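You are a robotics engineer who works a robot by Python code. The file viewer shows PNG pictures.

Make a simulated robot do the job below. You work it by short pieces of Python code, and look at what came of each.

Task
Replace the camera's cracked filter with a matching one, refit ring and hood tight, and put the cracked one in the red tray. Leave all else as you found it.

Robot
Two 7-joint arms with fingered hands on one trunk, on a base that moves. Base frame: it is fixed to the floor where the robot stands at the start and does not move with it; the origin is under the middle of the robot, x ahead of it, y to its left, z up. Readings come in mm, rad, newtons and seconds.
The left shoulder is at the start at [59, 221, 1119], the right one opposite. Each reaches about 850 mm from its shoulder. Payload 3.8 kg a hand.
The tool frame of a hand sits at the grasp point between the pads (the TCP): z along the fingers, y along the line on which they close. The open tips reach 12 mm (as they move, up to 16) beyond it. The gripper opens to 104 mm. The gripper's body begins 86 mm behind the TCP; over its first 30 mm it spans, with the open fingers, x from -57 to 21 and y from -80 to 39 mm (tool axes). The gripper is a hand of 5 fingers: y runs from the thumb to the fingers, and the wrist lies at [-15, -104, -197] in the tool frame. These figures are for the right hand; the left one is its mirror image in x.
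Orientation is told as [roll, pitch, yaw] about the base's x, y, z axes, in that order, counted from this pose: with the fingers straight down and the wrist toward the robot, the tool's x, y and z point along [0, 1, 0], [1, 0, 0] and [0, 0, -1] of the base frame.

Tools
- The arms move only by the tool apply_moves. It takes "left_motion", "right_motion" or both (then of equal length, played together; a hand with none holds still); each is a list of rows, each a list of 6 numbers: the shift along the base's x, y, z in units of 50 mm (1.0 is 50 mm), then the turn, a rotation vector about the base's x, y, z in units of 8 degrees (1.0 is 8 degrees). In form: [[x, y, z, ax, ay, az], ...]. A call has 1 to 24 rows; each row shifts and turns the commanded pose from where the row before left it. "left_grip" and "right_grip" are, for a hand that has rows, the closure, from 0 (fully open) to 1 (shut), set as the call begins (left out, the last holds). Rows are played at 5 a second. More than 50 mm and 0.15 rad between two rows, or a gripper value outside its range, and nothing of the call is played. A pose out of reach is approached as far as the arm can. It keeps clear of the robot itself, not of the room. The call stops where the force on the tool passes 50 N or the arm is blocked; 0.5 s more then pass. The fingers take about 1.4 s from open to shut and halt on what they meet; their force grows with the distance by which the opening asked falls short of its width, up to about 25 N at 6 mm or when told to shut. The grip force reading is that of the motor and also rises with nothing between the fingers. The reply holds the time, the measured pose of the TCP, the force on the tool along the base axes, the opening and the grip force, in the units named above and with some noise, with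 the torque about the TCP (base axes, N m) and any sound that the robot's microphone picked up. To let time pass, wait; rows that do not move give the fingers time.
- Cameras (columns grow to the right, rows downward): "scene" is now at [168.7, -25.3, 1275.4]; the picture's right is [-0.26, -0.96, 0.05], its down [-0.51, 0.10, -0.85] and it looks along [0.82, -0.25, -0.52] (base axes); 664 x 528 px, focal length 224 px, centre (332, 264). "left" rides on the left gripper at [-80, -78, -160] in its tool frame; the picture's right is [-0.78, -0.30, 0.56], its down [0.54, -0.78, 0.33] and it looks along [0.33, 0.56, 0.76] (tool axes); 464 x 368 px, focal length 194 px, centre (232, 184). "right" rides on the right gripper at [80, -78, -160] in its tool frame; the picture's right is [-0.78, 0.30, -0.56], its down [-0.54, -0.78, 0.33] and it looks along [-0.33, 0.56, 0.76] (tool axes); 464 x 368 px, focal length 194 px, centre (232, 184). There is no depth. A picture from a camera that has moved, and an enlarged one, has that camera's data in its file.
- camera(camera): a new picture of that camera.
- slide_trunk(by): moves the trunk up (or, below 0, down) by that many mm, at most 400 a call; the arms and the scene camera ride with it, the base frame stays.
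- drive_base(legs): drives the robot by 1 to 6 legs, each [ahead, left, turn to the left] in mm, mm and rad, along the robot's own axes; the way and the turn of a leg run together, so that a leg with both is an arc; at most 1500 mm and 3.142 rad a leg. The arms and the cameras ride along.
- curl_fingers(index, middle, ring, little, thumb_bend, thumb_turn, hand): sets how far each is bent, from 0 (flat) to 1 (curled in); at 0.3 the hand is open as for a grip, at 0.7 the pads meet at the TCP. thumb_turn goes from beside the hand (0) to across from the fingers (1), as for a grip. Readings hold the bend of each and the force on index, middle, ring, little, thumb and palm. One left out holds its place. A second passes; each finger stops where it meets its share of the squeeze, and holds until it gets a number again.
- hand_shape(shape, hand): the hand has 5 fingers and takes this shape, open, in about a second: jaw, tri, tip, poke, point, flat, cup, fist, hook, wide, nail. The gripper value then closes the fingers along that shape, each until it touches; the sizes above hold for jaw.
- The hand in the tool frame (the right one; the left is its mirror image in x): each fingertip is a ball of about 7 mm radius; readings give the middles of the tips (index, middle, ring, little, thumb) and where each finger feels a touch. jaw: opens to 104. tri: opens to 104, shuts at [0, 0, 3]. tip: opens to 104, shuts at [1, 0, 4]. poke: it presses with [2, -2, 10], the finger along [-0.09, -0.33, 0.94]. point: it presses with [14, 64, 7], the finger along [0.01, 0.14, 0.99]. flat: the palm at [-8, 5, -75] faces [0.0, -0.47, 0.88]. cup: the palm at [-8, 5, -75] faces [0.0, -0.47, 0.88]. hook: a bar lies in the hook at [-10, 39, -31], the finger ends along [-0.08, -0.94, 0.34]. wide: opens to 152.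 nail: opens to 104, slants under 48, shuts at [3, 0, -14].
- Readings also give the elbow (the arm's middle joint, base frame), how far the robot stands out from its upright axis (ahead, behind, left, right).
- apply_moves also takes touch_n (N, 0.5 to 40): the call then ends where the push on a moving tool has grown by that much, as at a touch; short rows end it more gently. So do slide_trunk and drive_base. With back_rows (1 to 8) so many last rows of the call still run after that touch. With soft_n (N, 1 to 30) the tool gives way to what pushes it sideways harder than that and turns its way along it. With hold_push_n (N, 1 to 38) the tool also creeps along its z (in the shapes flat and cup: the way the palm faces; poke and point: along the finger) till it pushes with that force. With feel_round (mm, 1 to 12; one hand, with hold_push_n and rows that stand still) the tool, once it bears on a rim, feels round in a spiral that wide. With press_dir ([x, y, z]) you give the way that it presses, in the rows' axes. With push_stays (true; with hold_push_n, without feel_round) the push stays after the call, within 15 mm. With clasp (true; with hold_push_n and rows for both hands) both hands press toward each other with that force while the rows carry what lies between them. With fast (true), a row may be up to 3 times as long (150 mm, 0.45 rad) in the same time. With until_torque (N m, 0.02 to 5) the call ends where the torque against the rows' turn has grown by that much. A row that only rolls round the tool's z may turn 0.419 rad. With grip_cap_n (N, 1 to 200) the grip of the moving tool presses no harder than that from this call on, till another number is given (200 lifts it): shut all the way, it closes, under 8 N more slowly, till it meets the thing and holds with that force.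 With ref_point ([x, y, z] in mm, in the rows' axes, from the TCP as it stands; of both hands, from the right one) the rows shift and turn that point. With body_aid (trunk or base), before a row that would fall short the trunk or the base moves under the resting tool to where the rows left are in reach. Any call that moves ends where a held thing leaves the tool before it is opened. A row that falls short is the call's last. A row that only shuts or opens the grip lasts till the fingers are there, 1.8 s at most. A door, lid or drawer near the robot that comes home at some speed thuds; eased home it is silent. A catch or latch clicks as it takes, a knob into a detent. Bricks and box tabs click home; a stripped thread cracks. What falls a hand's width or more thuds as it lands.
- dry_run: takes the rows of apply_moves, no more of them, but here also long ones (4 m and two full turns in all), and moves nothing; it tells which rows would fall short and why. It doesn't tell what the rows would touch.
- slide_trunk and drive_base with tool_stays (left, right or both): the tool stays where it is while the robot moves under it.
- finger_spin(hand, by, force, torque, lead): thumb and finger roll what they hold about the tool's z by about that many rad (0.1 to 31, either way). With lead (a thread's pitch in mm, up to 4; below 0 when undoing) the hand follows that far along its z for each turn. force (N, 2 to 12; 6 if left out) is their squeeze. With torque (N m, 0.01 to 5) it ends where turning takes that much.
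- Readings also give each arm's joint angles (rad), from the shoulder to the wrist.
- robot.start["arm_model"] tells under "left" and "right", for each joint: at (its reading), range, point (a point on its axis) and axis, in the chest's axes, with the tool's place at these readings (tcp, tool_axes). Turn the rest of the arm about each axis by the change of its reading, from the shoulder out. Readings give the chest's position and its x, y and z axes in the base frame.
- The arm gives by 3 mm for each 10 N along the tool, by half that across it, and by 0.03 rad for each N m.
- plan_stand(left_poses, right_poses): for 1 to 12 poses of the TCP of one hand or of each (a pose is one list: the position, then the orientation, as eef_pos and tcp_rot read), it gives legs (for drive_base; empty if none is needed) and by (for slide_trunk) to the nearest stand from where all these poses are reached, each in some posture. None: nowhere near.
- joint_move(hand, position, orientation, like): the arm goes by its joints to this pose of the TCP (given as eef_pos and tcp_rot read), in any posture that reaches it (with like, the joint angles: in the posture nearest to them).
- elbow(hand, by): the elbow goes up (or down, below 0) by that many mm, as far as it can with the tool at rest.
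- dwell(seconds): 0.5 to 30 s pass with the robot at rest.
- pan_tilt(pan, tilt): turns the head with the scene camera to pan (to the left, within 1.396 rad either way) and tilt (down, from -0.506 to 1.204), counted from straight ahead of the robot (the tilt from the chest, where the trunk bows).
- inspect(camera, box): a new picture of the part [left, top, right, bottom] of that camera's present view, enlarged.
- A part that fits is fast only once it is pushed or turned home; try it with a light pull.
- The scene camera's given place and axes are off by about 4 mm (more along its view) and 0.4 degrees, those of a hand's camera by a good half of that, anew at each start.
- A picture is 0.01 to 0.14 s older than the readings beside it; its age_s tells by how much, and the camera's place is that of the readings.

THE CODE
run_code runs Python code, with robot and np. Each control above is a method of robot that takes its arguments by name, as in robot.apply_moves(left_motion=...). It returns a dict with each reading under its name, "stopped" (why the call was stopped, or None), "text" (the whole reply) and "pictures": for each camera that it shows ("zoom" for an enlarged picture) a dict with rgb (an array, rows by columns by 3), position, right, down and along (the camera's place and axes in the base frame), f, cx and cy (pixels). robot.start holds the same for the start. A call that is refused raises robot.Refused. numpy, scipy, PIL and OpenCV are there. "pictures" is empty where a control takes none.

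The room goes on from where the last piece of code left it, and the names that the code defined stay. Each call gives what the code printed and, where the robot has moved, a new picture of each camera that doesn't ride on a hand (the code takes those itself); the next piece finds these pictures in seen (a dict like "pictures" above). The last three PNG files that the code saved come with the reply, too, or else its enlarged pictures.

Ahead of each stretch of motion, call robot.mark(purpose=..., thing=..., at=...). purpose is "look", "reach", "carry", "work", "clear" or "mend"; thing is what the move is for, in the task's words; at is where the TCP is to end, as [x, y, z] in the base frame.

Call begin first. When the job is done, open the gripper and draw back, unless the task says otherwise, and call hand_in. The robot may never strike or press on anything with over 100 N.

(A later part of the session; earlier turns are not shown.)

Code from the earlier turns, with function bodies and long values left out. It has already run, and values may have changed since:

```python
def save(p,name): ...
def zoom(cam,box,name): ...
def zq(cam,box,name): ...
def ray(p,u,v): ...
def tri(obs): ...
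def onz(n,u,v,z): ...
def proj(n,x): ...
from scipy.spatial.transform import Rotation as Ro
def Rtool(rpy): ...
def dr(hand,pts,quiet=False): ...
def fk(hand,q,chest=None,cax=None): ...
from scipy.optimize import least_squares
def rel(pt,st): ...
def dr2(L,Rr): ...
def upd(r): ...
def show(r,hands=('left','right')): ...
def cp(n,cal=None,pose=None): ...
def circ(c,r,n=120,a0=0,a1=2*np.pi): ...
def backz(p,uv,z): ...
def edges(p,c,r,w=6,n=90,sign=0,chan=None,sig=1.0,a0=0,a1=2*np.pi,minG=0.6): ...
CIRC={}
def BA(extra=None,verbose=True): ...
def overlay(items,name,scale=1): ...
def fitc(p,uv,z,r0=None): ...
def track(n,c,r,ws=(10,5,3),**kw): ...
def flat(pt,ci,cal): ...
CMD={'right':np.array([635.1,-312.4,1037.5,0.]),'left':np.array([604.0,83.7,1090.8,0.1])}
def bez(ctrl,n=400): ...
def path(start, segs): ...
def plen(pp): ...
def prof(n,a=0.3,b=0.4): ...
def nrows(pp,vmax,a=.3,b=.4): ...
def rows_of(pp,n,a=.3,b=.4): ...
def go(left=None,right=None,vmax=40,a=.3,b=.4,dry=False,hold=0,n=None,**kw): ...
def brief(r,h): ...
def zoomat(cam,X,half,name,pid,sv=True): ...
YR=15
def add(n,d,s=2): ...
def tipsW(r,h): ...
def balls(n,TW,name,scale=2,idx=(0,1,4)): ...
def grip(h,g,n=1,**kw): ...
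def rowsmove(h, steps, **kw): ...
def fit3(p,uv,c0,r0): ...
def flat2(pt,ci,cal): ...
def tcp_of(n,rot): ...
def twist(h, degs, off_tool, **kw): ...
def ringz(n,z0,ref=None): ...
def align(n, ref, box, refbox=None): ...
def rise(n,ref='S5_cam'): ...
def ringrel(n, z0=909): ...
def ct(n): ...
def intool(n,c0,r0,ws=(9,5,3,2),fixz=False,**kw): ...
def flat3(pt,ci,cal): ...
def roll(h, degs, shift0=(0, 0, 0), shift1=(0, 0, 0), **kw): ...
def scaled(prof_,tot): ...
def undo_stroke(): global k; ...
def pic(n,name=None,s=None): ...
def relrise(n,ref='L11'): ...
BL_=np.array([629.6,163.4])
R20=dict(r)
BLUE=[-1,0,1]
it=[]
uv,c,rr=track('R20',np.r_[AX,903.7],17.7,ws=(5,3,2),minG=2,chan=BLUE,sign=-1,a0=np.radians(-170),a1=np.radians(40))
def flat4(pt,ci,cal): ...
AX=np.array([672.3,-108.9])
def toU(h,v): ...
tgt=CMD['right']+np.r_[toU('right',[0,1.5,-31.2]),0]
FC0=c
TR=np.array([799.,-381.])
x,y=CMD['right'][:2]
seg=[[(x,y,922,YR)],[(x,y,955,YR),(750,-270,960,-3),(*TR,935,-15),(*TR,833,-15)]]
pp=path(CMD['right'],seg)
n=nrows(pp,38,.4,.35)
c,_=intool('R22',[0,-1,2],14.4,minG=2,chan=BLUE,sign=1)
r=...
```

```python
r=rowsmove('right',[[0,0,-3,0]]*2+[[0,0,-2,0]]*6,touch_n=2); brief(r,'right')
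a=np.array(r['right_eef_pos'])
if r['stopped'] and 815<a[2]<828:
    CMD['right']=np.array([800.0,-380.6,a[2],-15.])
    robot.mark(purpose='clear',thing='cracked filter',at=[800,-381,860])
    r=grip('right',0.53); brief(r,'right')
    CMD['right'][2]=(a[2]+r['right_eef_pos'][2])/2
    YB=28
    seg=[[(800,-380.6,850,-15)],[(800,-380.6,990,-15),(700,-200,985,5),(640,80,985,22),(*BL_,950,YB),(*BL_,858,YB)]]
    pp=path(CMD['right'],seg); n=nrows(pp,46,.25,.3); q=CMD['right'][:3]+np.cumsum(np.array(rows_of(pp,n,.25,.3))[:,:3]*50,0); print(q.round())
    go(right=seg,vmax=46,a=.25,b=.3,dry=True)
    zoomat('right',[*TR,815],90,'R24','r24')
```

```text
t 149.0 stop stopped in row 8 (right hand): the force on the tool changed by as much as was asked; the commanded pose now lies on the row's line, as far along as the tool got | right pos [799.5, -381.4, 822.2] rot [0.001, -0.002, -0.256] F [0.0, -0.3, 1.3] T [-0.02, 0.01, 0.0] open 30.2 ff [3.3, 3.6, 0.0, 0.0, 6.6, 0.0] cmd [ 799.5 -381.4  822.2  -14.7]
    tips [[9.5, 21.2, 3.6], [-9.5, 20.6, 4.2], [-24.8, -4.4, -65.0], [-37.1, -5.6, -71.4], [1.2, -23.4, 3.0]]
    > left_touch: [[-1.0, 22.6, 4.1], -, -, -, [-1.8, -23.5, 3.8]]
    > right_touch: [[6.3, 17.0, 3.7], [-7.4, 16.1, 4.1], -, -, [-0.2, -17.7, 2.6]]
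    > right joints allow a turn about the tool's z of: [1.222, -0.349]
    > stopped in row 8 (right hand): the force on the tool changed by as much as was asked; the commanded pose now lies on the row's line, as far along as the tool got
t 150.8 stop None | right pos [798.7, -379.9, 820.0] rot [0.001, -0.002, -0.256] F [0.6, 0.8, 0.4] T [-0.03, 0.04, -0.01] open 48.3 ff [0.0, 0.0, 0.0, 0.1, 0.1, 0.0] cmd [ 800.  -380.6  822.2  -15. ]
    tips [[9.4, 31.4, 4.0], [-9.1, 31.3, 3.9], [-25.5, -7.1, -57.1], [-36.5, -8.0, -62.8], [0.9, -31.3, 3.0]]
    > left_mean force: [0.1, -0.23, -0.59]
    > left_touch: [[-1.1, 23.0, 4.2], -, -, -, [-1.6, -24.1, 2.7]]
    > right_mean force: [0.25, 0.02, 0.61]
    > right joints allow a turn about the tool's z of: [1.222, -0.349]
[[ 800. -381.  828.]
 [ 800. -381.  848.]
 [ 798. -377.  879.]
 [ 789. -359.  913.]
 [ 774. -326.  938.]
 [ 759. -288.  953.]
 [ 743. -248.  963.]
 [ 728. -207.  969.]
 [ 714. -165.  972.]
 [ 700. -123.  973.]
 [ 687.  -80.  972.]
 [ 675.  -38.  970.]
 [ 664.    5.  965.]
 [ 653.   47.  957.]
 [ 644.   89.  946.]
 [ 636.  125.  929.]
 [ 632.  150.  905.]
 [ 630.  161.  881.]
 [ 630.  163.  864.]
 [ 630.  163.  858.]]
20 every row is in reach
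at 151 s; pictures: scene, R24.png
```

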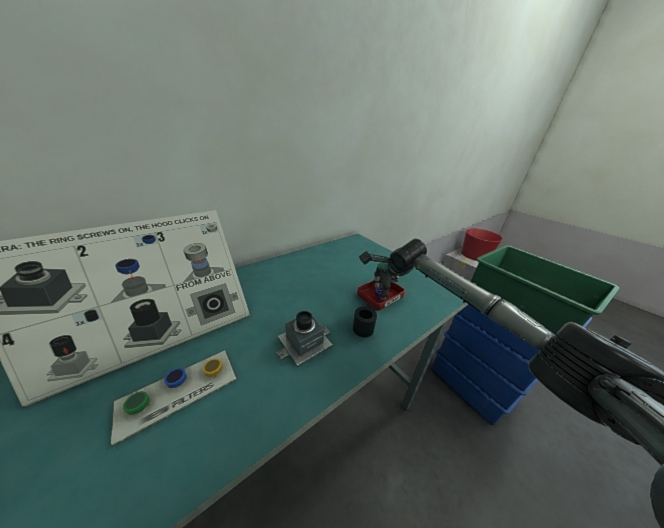

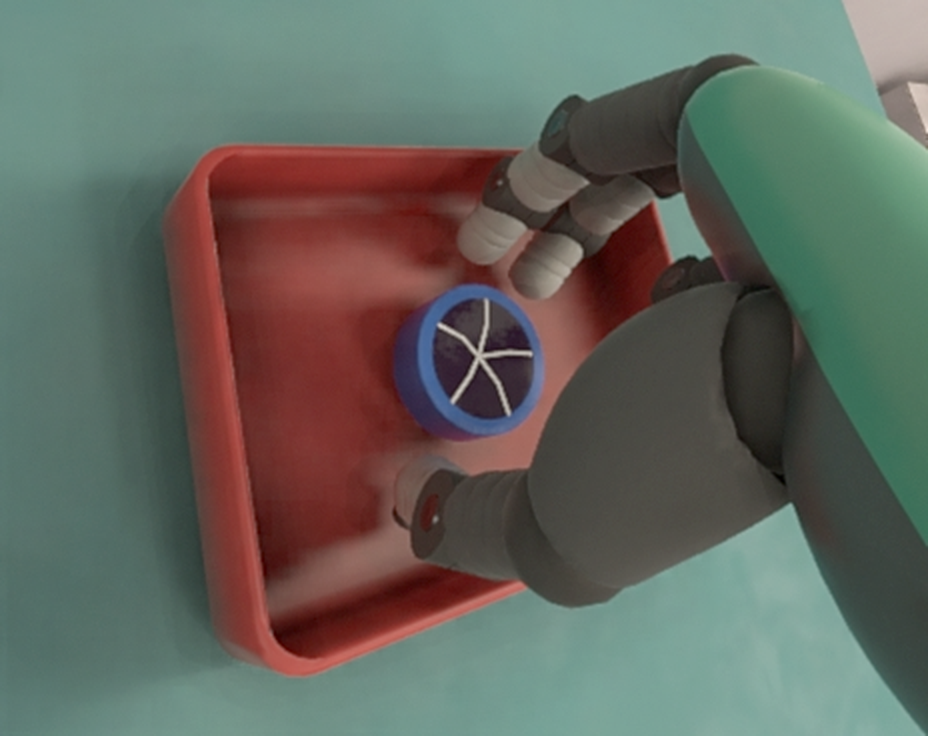

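```python
CMD['right']=np.array([799.4,-380.6,821.0,-14.8])
seg=[[(799.4,-380.6,850,-15)],[(799.4,-380.6,965,-15),(700,-200,960,5),(640,80,960,22),(*BL_,940,YB),(*BL_,858,YB)]]
robot.mark(purpose='reach',thing='matching new filter',at=[*BL_,824])
r=go(right=seg,vmax=46,a=.25,b=.3,right_grip=0.48); brief(r,'right'); R25=dict(r)
zoomat('right',[*BL_,820],70,'R25','r25'); zoomat('scene',[*BL_,830],60,'S25','s25')
c,uv=intool('R25',[0,0,-32.5],14.4,minG=2,chan=BLUE,sign=1); print('filter in hand frame',c.round(2),len(uv))
c2,uv=intool('R25',[0,0,-32.5],14.4,minG=2,chan=BLUE,sign=1,fixz=True); print('filter in hand frame',c2.round(2),len(uv))
print(tcp_of('R25',r['right_tcp_rot']))
```

```text
t 154.9 stop None | right pos [630.1, 165.3, 858.3] rot [-0.003, 0.005, 0.484] F [-0.5, 0.0, -0.4] T [-0.03, 0.0, -0.01] open 52.9 ff [0.0, 0.0, 0.0, 0.0, 0.1, 0.0] cmd [629.6 163.4 858.   28. ]
    tips [[9.1, 33.7, 4.2], [-9.5, 33.8, 4.1], [-25.2, -6.9, -55.4], [-36.3, -7.4, -61.5], [0.4, -35.2, 3.7]]
    > left_touch: [[-1.4, 23.9, 3.8], -, -, -, [-1.1, -24.1, 2.9]]
    > right joints allow a turn about the tool's z of: [0.873, -0.524]
filter in hand frame [ -0.09  -1.92 -33.22] 90
filter in hand frame [ -0.37  -1.62 -32.5 ] 90
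(array([629.28213202, 165.08727292, 857.75271825]), array([0., 0., 0.]))
at 155 s; pictures: scene, R25.png, S25.png
```

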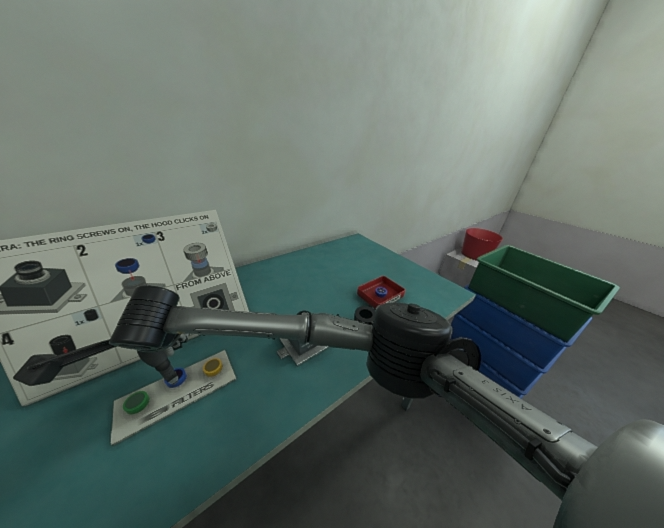

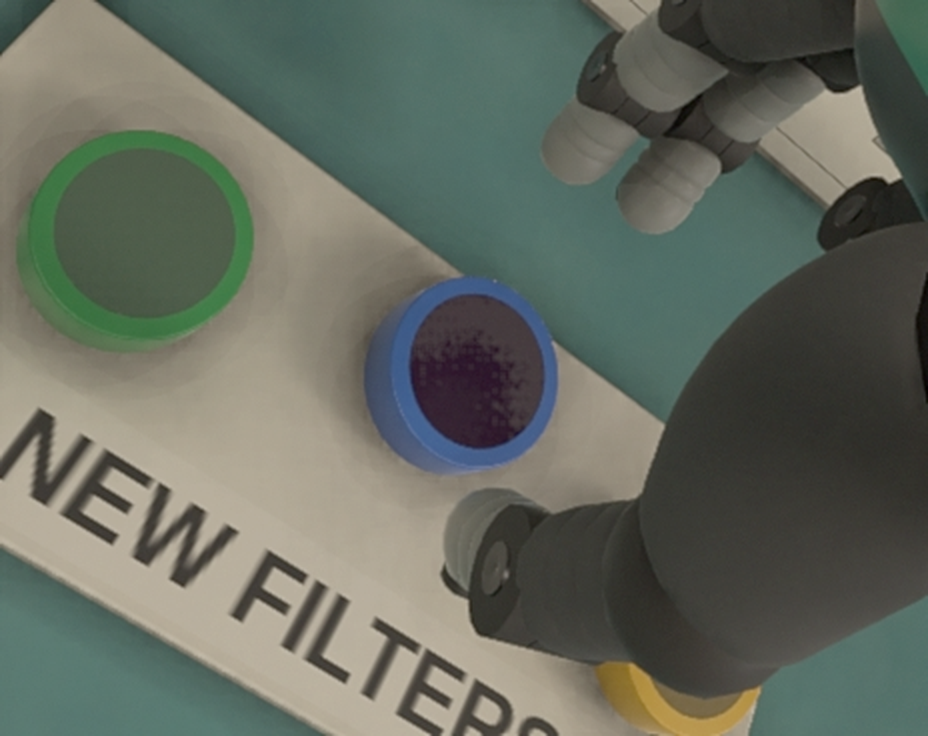

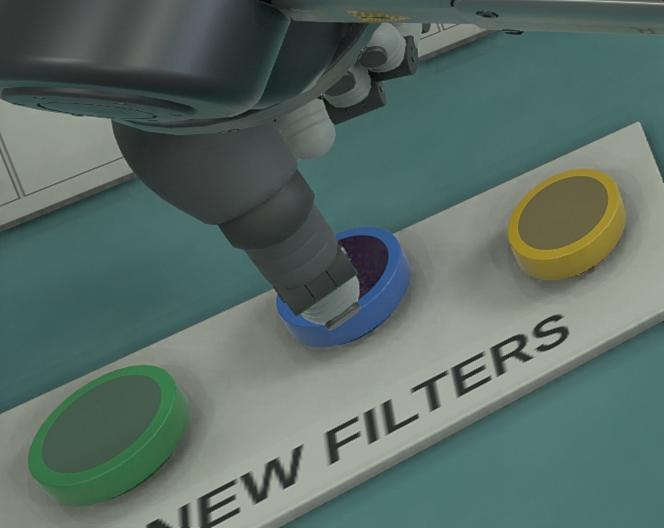

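```python
print(R25['right_elbow'])
CMD['right']=np.array([629.7,164.9,858.0,27.8])
tgt=CMD['right']+np.r_[toU('right',[0.2,-0.9,-35.0]),0]
r=go(right=[[tgt]],vmax=14,right_grip=0.54); brief(r,'right')
r=grip('right',1.0,grip_cap_n=14); brief(r,'right')
zoomat('right',[*BL_,820],55,'R26','r26')
c,_=intool('R26',[0,-1,2],14.4,minG=2,chan=BLUE,sign=1); print('filter in hand frame',c.round(2))
```

```text
[452.2, -212.7, 1027.1]
t 156.2 stop None | right pos [631.1, 161.1, 823.5] rot [-0.001, 0.003, 0.482] F [0.0, -0.5, -0.8] T [0.02, 0.01, 0.05] open 48.1 ff [0.0, 0.0, 0.0, 0.0, 0.0, 0.0] cmd [630.3 164.2 823.   27.8]
    tips [[9.2, 31.6, 3.7], [-9.0, 30.6, 3.7], [-25.2, -6.9, -55.4], [-37.2, -8.0, -60.8], [0.0, -31.7, 3.2]]
    > left_touch: [[-0.2, 23.1, 3.3], -, -, -, [0.0, -24.8, 2.7]]
    > right joints allow a turn about the tool's z of: [0.873, -0.524]
t 157.6 stop None | right pos [631.0, 161.3, 823.4] rot [-0.001, 0.003, 0.482] F [0.8, -0.3, -0.3] T [0.0, -0.01, 0.01] open 29.3 ff [6.5, 6.0, 0.0, 0.1, 12.4, 0.0] cmd [630.3 164.2 823.   27.8]
    tips [[8.9, 20.6, 5.0], [-9.6, 20.4, 4.1], [-25.5, -7.0, -58.2], [-35.9, -8.1, -64.0], [-0.6, -22.7, 2.4]]
    > left_mean force: [0.15, -0.12, -0.39]
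    > left_touch: [[-0.5, 22.1, 4.0], -, -, -, [0.2, -25.1, 2.7]]
    > right_mean force: [0.05, 0.02, 0.12]
    > right_touch: [[6.9, 17.1, 3.9], [-6.6, 17.1, 3.7], -, -, [-0.8, -17.9, 2.7]]
    > right joints allow a turn about the tool's z of: [0.873, -0.524]
filter in hand frame [-0.28  0.04  2.81]
at 158 s; pictures: scene, R26.png
```

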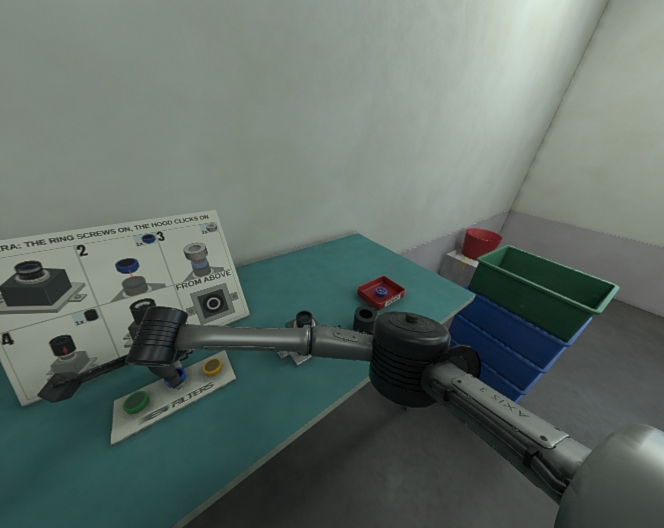

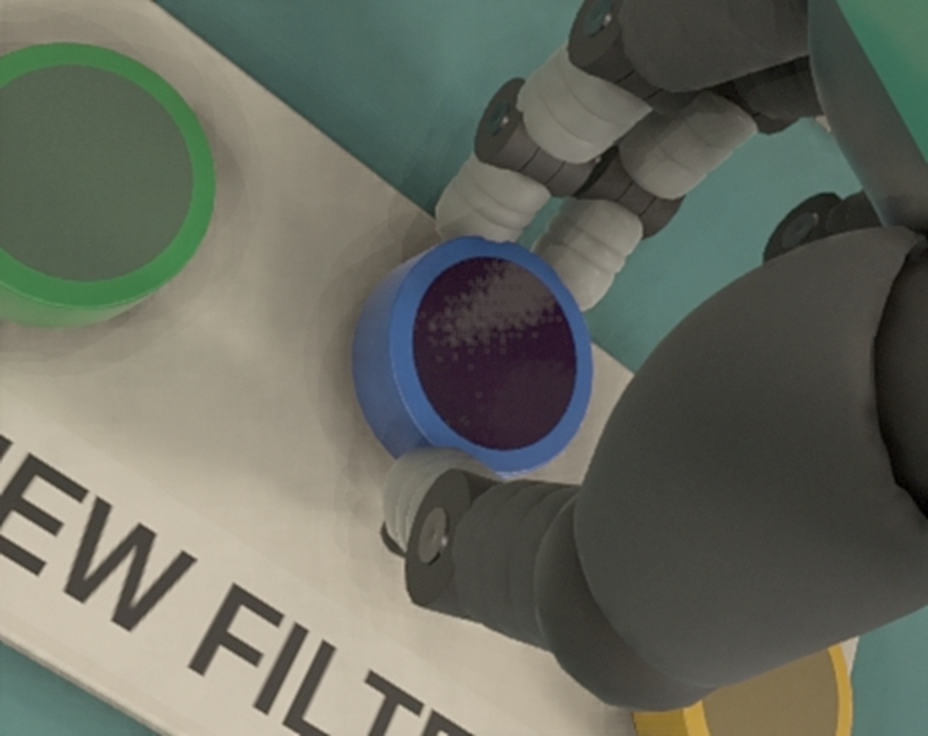

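```python
CMD['right']=np.array([630.7,162.6,823.3,27.7]); x,y=CMD['right'][:2]
seg=[[(x,y,835,27.7)],[(x,y,935,27),(655,20,965,20),(*AX,965,YR),(*AX,914.5,YR)]]
pp=path(CMD['right'],seg); n=nrows(pp,38,.3,.4); q=CMD['right'][:3]+np.cumsum(np.array(rows_of(pp,n,.3,.4))[:,:3]*50,0); print(q.round())
robot.mark(purpose='carry',thing='matching new filter',at=[*AX,901])
r=go(right=seg,vmax=38,a=.3,b=.4); brief(r,'right'); R27=dict(r)
zoomat('right',[*AX,895],55,'R27','r27'); zoomat('scene',[*AX,900],40,'S27','s27',sv=False); pic('S27',s=2)
c,_=intool('R27',[0,0,2.5],14.4,minG=2,chan=BLUE,sign=1); print('filter in hand frame',c.round(2)); FC1=c
```

```text
[[ 631.  163.  831.]
 [ 631.  161.  851.]
 [ 633.  150.  880.]
 [ 637.  125.  906.]
 [ 642.   94.  925.]
 [ 647.   60.  938.]
 [ 653.   25.  946.]
 [ 658.  -11.  950.]
 [ 663.  -47.  950.]
 [ 668.  -78.  945.]
 [ 671. -100.  933.]
 [ 672. -108.  920.]
 [ 672. -109.  914.]]
t 160.6 stop None | right pos [670.9, -108.6, 914.1] rot [0.001, 0.002, 0.272] F [1.2, -0.2, -0.1] T [0.0, 0.02, -0.03] open 27.2 ff [7.2, 7.1, 0.0, 0.1, 13.8, 0.0] cmd [ 672.3 -108.9  914.5   15. ]
    tips [[8.8, 20.0, 4.0], [-9.2, 20.2, 4.1], [-25.1, -4.4, -66.3], [-37.1, -6.4, -71.4], [-0.6, -22.7, 2.4]]
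    > left_touch: [[0.4, 22.6, 4.4], -, -, -, [0.0, -24.5, 2.9]]
    > right_touch: [[8.1, 15.7, 3.9], [-5.4, 15.7, 3.6], -, -, [0.6, -18.3, 3.2]]
    > right joints allow a turn about the tool's z of: [5.585, -0.524]
filter in hand frame [-0.17 -0.31  1.52]
at 161 s; pictures: scene, R27.png, S27.png
```

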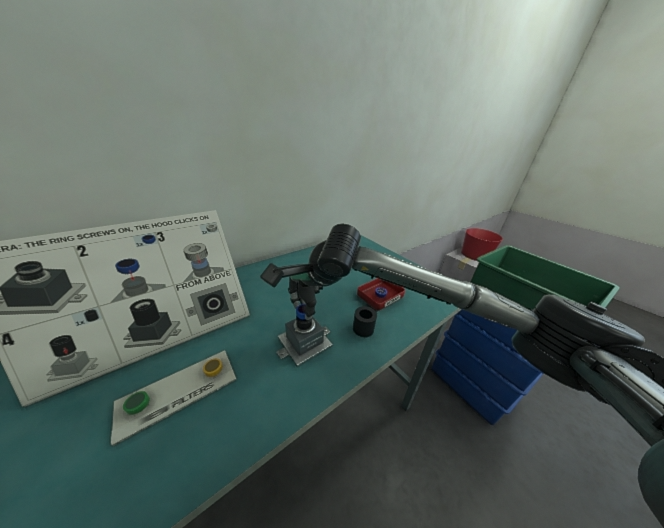

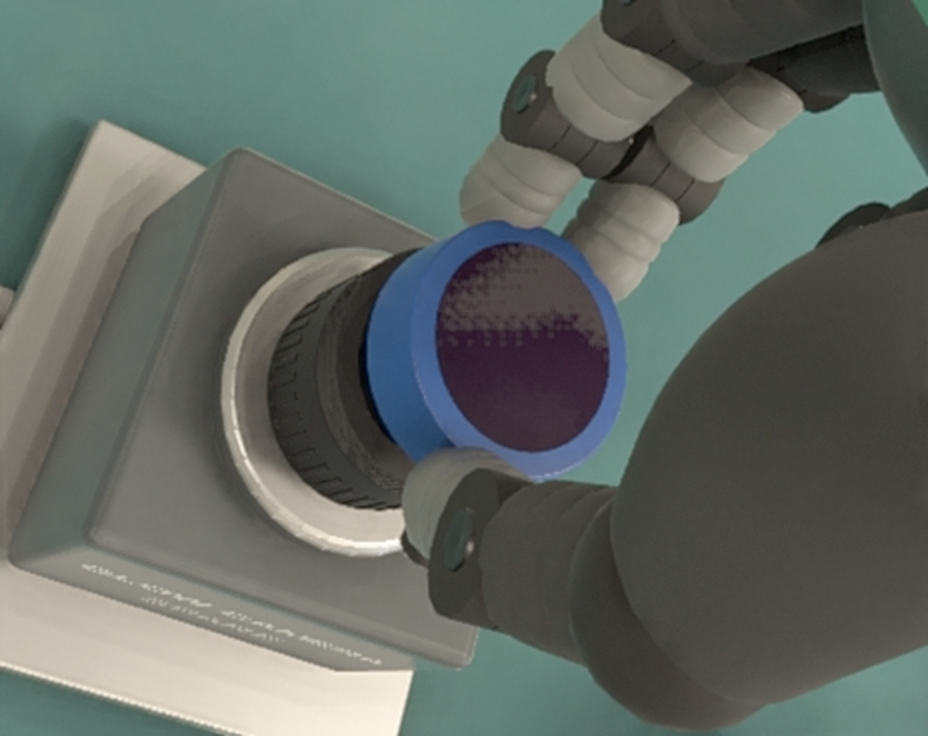

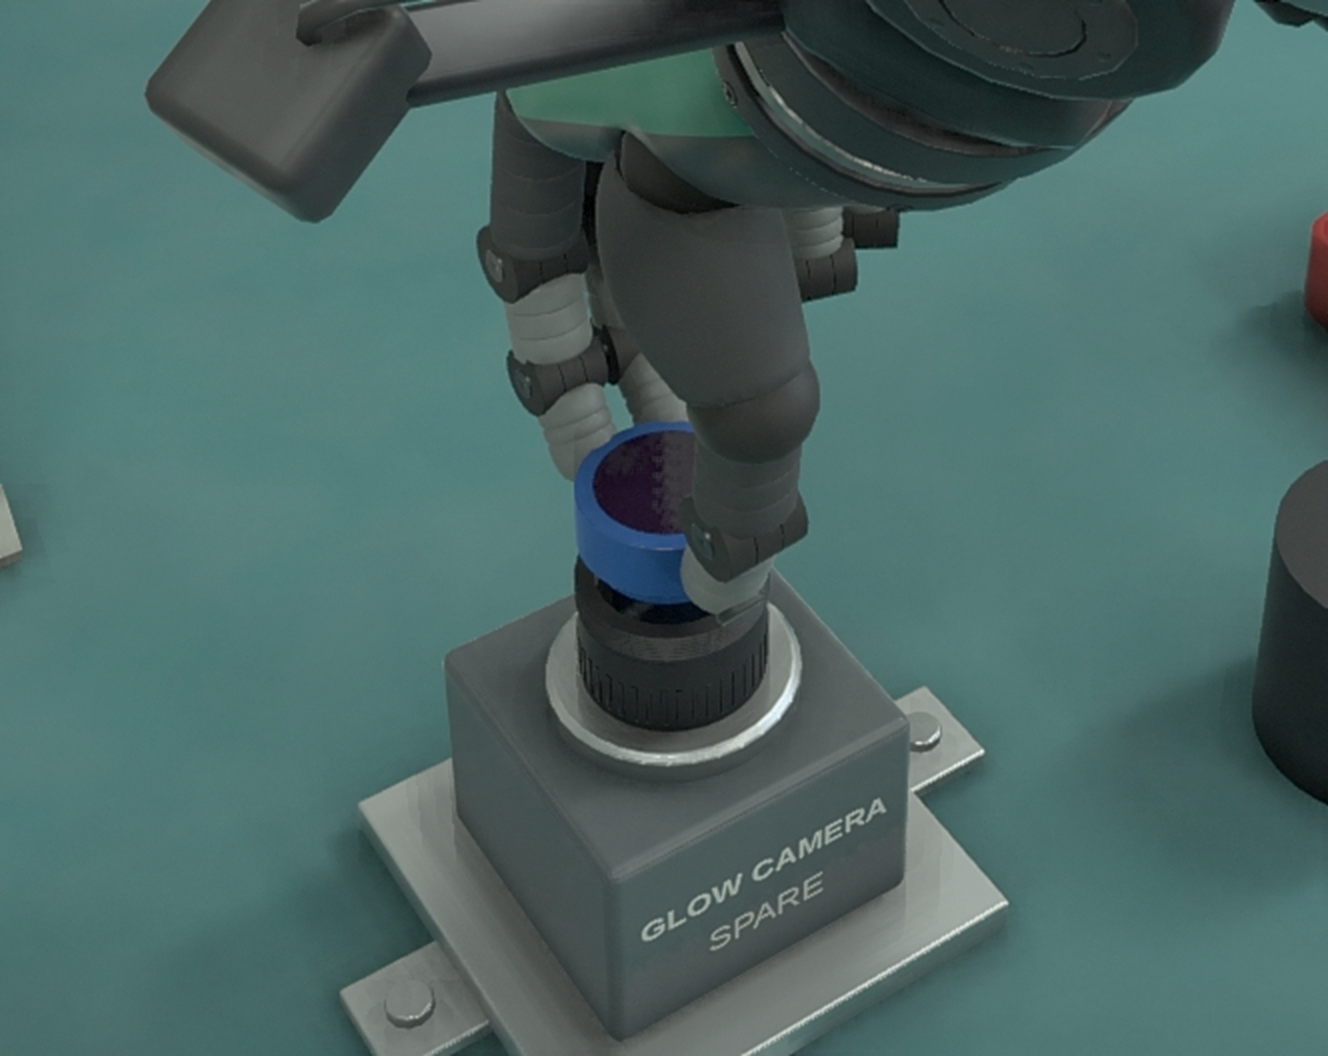

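```python
def arc_toward(n,half=75):
    p=cp(n); d=p['position'][:2]-AX; a=np.arctan2(d[1],d[0]); return dict(a0=a-np.radians(half),a1=a+np.radians(half))
it=[]
CIRC['base']=dict(c=np.r_[AX,867.],r=18.5,obs={})
for n in ['S20','S23','R20','R21','R22','R27','S27','L6_cam','L19']:
    p=cp(n); c=np.r_[AX,867.]
    for w in (9,5,3):
        uv=edges(p,c,18.5,w=w,n=50,sign=1,minG=4,**arc_toward(n,70 if n[0]!='L' else 40)); c[:2]=fitc(p,uv,867,18.5)[:2]
    X=backz(p,uv,867)[:,:2]; uv=uv[np.abs(np.linalg.norm(X-c[:2],axis=1)-18.5)<.5]
    print(n,len(uv),c.round(2)); it.append((n,[(c,18.5)],uv))
    if n[0]!='L': CIRC['base']['obs'][n]=uv
overlay([it[5],it[6]],'ov.png')
add('R21',dict(BL=(101,133))); add('R22',dict(BL=(108,126))); add('R27',dict(BL=(103,121)))
add('S27',dict(BL=(358,806),FR=(1008,903),boltl=(409,999),boltr=(924,729)))
add('S23',dict(BL=(358,773),FR=(1008,868),boltl=(409,966),boltr=(924,694)))
CIRC['nf']=dict(c=np.r_[AX,915.],r=14.4,obs={})
for n in ['R27','S27']:
    uv,c,rr=track(n,np.r_[AX,915.],14.4,ws=(9,4,2),minG=2,chan=BLUE,sign=1); CIRC['nf']['obs'][n]=uv; print(n,len(uv),c.round(2),round(rr,2))
uv,c,rr=track('R21',np.r_[AX,903.4],14.4,ws=(9,4,2),minG=2,chan=BLUE,sign=1); CIRC['cr']['obs']['R21']=uv
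def flat5(pt,ci,cal): return np.r_[flat4(pt,ci,cal),(ci['base'][:2]-ci['hood'][:2])/.15,(ci['nf'][3]-ci['b'][3])/.05]
BA(flat5,verbose=False)
for k_ in ['hood','base','cr','nf']: print(k_,CIRC[k_]['c'].round(2),round(CIRC[k_]['r'],2))
print(tcp_of('R27',R27['right_tcp_rot']))
```

```text
S20 5 [ 623.38 -118.74  867.  ]
S23 7 [ 657.64 -103.48  867.  ]
R20 2 [643.36 -92.41 867.  ]
R21 14 [642.78 -99.63 867.  ]
Traceback (most recent call last):
  File "code47", line 9, in <module>
    uv=edges(p,c,18.5,w=w,n=50,sign=1,minG=4,**arc_toward(n,70 if n[0]!='L' else 40)); c[:2]=fitc(p,uv,867,18.5)[:2]
                                                                                             ~~~~^^^^^^^^^^^^^^^
  File "code14", line 3, in fitc
    X=backz(p,uv,z)[:,:2]; c0=X.mean(0)
      ~~~~~^^^^^^^^
  File "code13", line 36, in backz
    uv=np.atleast_2d(uv); d=p['along']+np.outer((uv[:,0]-p['cx'])/p['f'],p['right'])+np.outer((uv[:,1]-p['cy'])/p['f'],p['down'])
                                                 ~~^^^^^
IndexError: index 0 is out of bounds for axis 1 with size 0
at 161 s; pictures: none, as the robot has not moved
```

```python
def fitk(p,uv,c,r0):
    X=backz(p,uv,c[2])[:,:2]
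    return least_squares(lambda x:np.linalg.norm(X-x,axis=1)-r0,c[:2],loss='cauchy',f_scale=.25).x
it=[]
CIRC['base']=dict(c=np.r_[AX,867.],r=18.5,obs={})
for n in ['S20','S23','R20','R21','R22','R27','S27']:
    p=cp(n); c=np.r_[AX,867.]
    for w in (9,5,3):
        uv=edges(p,c,18.5,w=w,n=50,sign=1,minG=4,**arc_toward(n,70)); c[:2]=fitk(p,uv,c,18.5)
    X=backz(p,uv,867)[:,:2]; uv=uv[np.abs(np.linalg.norm(X-c[:2],axis=1)-18.5)<.5]
    print(n,len(uv),c.round(2)); it.append((n,[(c,18.5)],uv)); CIRC['base']['obs'][n]=uv
overlay([it[5],it[6]],'ov.png')
add('R21',dict(BL=(101,133))); add('R22',dict(BL=(108,126))); add('R27',dict(BL=(103,121)))
add('S27',dict(BL=(358,806),FR=(1008,903),boltl=(409,999),boltr=(924,729)))
add('S23',dict(BL=(358,773),FR=(1008,868),boltl=(409,966),boltr=(924,694)))
CIRC['nf']=dict(c=np.r_[AX,915.],r=14.4,obs={})
for n in ['R27','S27']:
    uv,c,rr=track(n,np.r_[AX,915.],14.4,ws=(9,4,2),minG=2,chan=BLUE,sign=1); CIRC['nf']['obs'][n]=uv; print(n,len(uv),c.round(2),round(rr,2))
uv,c,rr=track('R21',np.r_[AX,903.4],14.4,ws=(9,4,2),minG=2,chan=BLUE,sign=1); CIRC['cr']['obs']['R21']=uv
def flat5(pt,ci,cal): return np.r_[flat4(pt,ci,cal),(ci['base'][:2]-ci['hood'][:2])/.15,(ci['nf'][3]-ci['b'][3])/.05]
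BA(flat5,verbose=False)
for k_ in ['hood','base','cr','nf']: print(k_,CIRC[k_]['c'].round(2),round(CIRC[k_]['r'],2))
print(tcp_of('R27',R27['right_tcp_rot']))
```

```text
S20 50 [ 671.64 -108.76  867.  ]
S23 50 [ 671.56 -108.84  867.  ]
R20 50 [ 672.29 -108.68  867.  ]
R21 50 [ 671.81 -109.23  867.  ]
R22 50 [ 672.92 -108.98  867.  ]
R27 50 [ 672.2  -106.94  867.  ]
S27 50 [ 671.67 -108.78  867.  ]
R27 90 [ 670.98 -106.96  915.  ] 14.34
S27 54 [ 671.41 -108.62  915.  ] 14.22
hood [ 672.34 -108.83  915.4 ] 29.41
base [ 672.4  -108.79  866.09] 18.39
cr [ 672.08 -108.87  903.44] 14.37
nf [ 670.83 -108.57  915.49] 14.34
(array([ 671.47350952, -106.63538121,  912.86440028]), array([-0.12628246, -1.34757419,  0.49290707]))
at 161 s; pictures: ov.png
```

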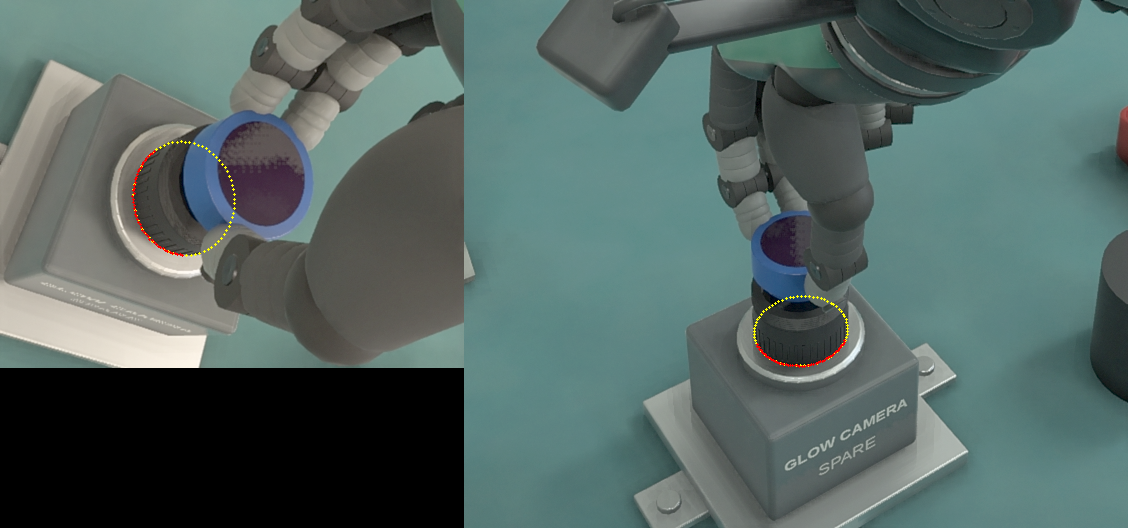

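```python
CMD['right']=np.array([671.2,-108.3,913.7,15.5])
r=rowsmove('right',[[1.0,-0.25,-2,0],[0.3,-0.05,-2,0]]+[[0,0,-2,0]]*4+[[0,0,-1.5,0]]*3,touch_n=3); brief(r,'right'); R28=dict(r)
zoomat('right',[*AX,895],55,'R28','r28'); zoomat('scene',[*AX,900],40,'S28','s28',sv=False); pic('S28',s=2)
c,_=intool('R28',[0,0,2],14.4,minG=2,chan=BLUE,sign=1); print('filter in hand frame',c.round(2))
def offs(n,cz,r0,**kw):
    # circle at height cz against the barrel's foot in the same picture
    p=cp(n); b=CIRC['base']['c'].copy()
    for w in (9,5,3):
        uv=edges(p,b,18.4,w=w,n=50,sign=1,minG=4,**arc_toward(n,70)); b[:2]=fitk(p,uv,b,18.4)
    c=np.r_[b[:2],cz]
    for w in (9,5,3):
        uv=edges(p,c,r0,w=w,**kw); c[:2]=fitk(p,uv,c,r0)
    return (c[:2]-b[:2]).round(2)
for n in ['R21','R28','S21','S28']: print(n,offs(n,903.44,14.37,minG=2,chan=BLUE,sign=1))
```

```text
t 163.1 stop stopped in row 9 (right hand): the force on the tool changed by as much as was asked; the commanded pose now lies on the row's line, as far along as the tool got | right pos [673.0, -109.5, 901.1] rot [0.001, 0.002, 0.272] F [-0.5, 0.6, 2.4] T [0.01, -0.01, 0.02] open 27.3 ff [7.2, 7.5, 0.0, 0.1, 14.4, 0.0] cmd [ 673.  -109.5  901.1   15.6]
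    tips [[8.8, 20.0, 4.0], [-9.2, 20.2, 4.1], [-25.1, -4.4, -66.3], [-37.1, -6.4, -71.4], [-0.6, -22.7, 2.4]]
    > left_touch: [[0.0, 22.9, 4.0], -, -, -, [1.0, -24.3, 2.5]]
    > right_touch: [[8.3, 16.3, 3.9], [-5.7, 15.4, 4.1], -, -, [0.9, -18.3, 3.4]]
    > right joints allow a turn about the tool's z of: [5.585, -0.524]
    > stopped in row 9 (right hand): the force on the tool changed by as much as was asked; the commanded pose now lies on the row's line, as far along as the tool got
filter in hand frame [-0.56  0.1   2.53]
R21 [-0.39 -0.2 ]
R28 [0.11 0.35]
S21 [-0.32 -0.14]
S28 [0.08 0.42]
at 163 s; pictures: scene, R28.png, S28.png
```

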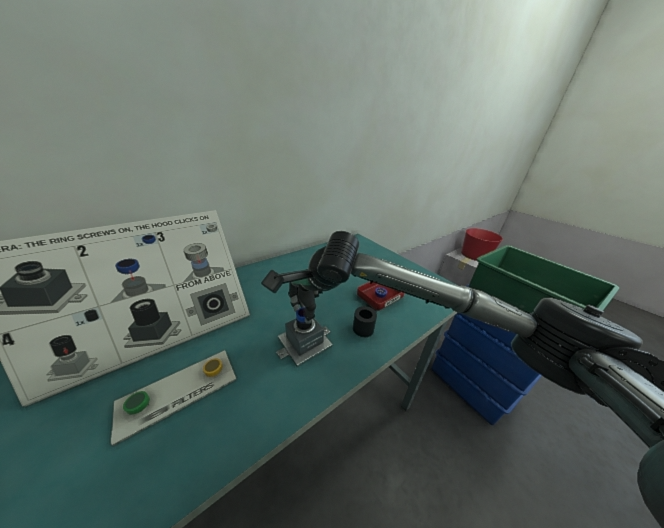

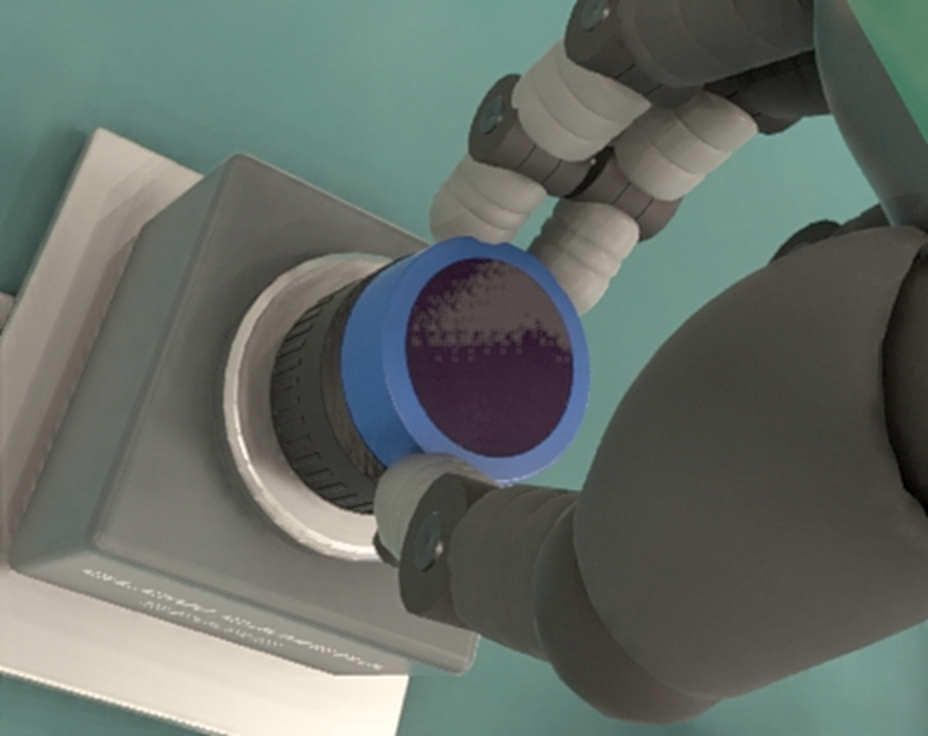

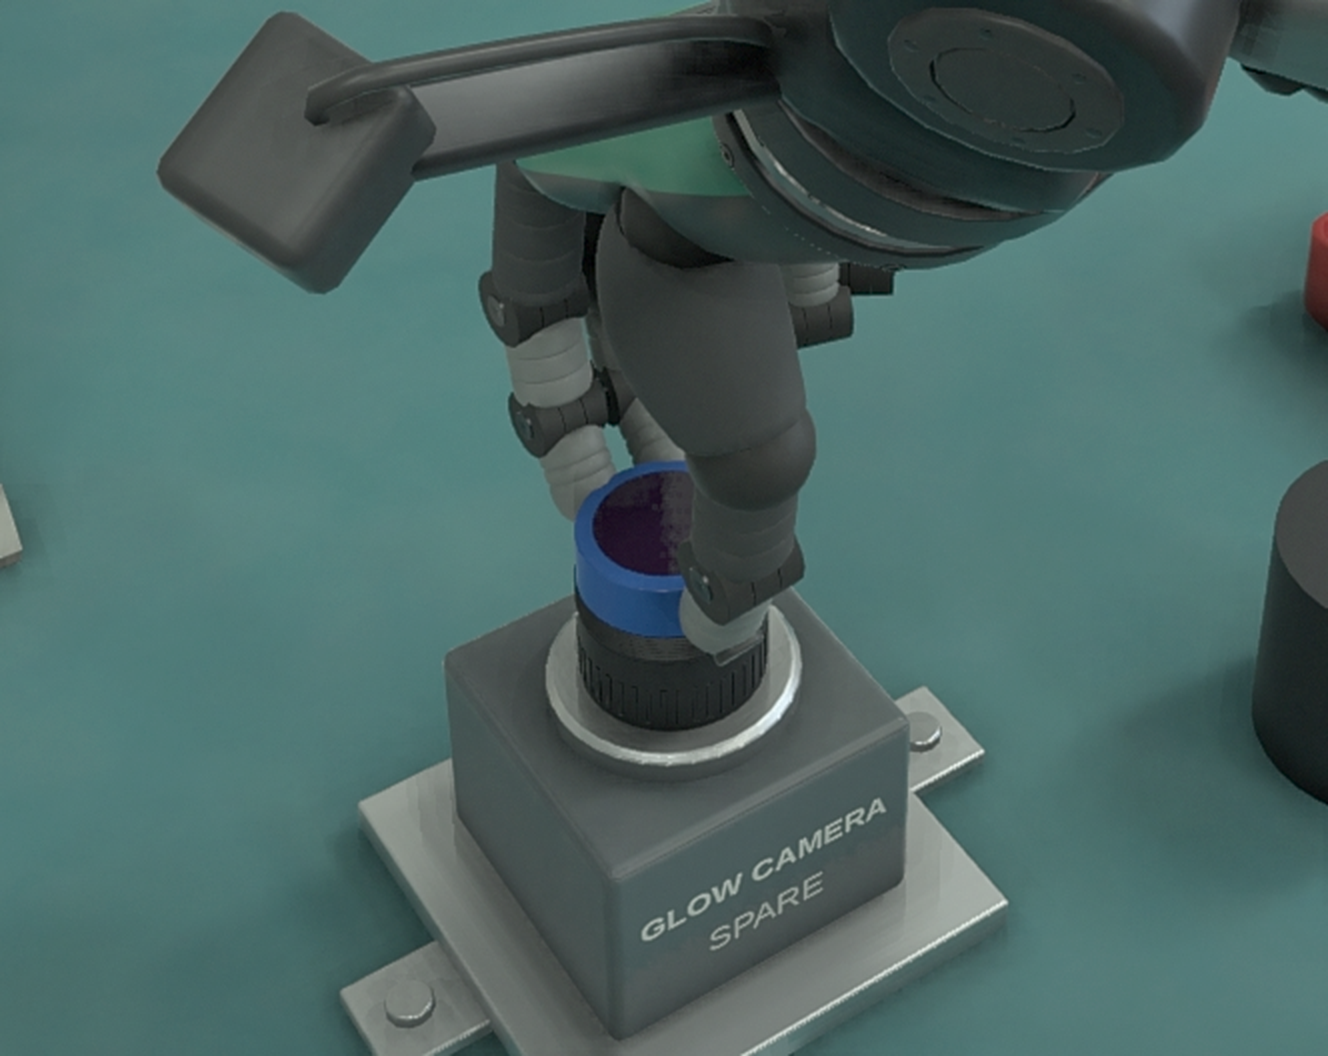

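```python
CMD['right']=np.array([672.6,-109.0,901.0,15.5])
robot.mark(purpose='clear',thing='matching new filter',at=[665,-350,925])
r=grip('right',0.5); brief(r,'right')
segR=[[(672.6,-109,922,15.5)],[(672.6,-109,955,15),(668,-250,945,2),(665,-350,925,-5)]]
segL=[[(580,200,970,48),(668,-70,975,55),(672.4,-108.9,960,55),(672.4,-108.9,933,55)]]
pL=path(CMD['left'],segL); n=nrows(pL,42); print((CMD['left'][:3]+np.cumsum(np.array(rows_of(pL,n))[:,:3]*50,0)).round()[-6:])
d=go(left=segL,right=segR,dry=True,vmax=42)
if 'every row' in d['text']:
    robot.mark(purpose='carry',thing='ring',at=[672.4,-108.9,905])
    r=go(left=segL,right=segR,vmax=42); brief(r,'left'); brief(r,'right'); R29=dict(r)
    zoomat('left',[*AX,905],70,'L29','l29'); zoomat('scene',[*AX,900],40,'S29','s29',sv=False); pic('S29',s=2)
```

```text
t 164.8 stop None | right pos [673.2, -109.5, 900.6] rot [0.001, 0.004, 0.272] F [-0.1, -0.6, 0.0] T [0.03, -0.02, -0.02] open 51.6 ff [0.0, 0.0, 0.0, 0.0, 0.1, 0.0] cmd [ 672.6 -109.   901.    15.5]
    tips [[7.2, 33.5, 3.7], [-9.3, 33.0, 4.0], [-25.0, -6.4, -56.5], [-35.2, -7.5, -63.6], [0.2, -35.1, 3.0]]
    > left_mean force: [0.03, -0.02, -0.34]
    > left_touch: [[-0.3, 22.5, 4.2], -, -, -, [1.6, -25.1, 2.1]]
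    > right_mean force: [0.03, -0.07, 0.49]
    > right joints allow a turn about the tool's z of: [5.585, -0.524]
[[ 649.  -22.  964.]
 [ 658.  -54.  961.]
 [ 666.  -81.  956.]
 [ 671. -101.  948.]
 [ 672. -108.  938.]
 [ 672. -109.  933.]]
17 every row is in reach
t 168.8 stop None | left pos [671.6, -108.0, 933.6] rot [-0.005, -0.003, 0.958] F [0.0, -0.1, -0.9] T [-0.02, -0.02, 0.0] open 40.1 ff [6.1, 0.0, 0.1, 0.0, 6.1, 0.0] cmd [ 672.4 -108.9  933.    55. ]
    tips [[0.0, 26.6, 4.0], [7.0, -2.1, -57.6], [25.4, -4.3, -66.2], [36.6, -4.9, -70.0], [1.4, -30.1, 3.1]]
    > left_touch: [[0.0, 22.8, 4.0], -, -, -, [-0.5, -24.0, 2.6]]
    > left joints allow a turn about the tool's z of: [3.142, -0.349]
    > right joints allow a turn about the tool's z of: [1.047, -0.349]
t 168.8 stop None | right pos [665.1, -349.8, 924.8] rot [0.005, 0.003, -0.091] F [-0.3, -0.4, -0.2] T [0.03, 0.0, -0.02] open 51.9 ff [0.1, 0.0, 0.1, 0.0, 0.0, 0.0] cmd [ 665. -350.  925.   -5.]
    tips [[7.2, 33.5, 3.7], [-9.3, 33.0, 4.0], [-24.9, -7.0, -56.7], [-35.8, -7.9, -61.9], [0.2, -35.1, 3.0]]
    > left_touch: [[0.0, 22.8, 4.0], -, -, -, [-0.5, -24.0, 2.6]]
    > left joints allow a turn about the tool's z of: [3.142, -0.349]
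    > right joints allow a turn about the tool's z of: [1.047, -0.349]
at 169 s; pictures: scene, L29.png, S29.png
```

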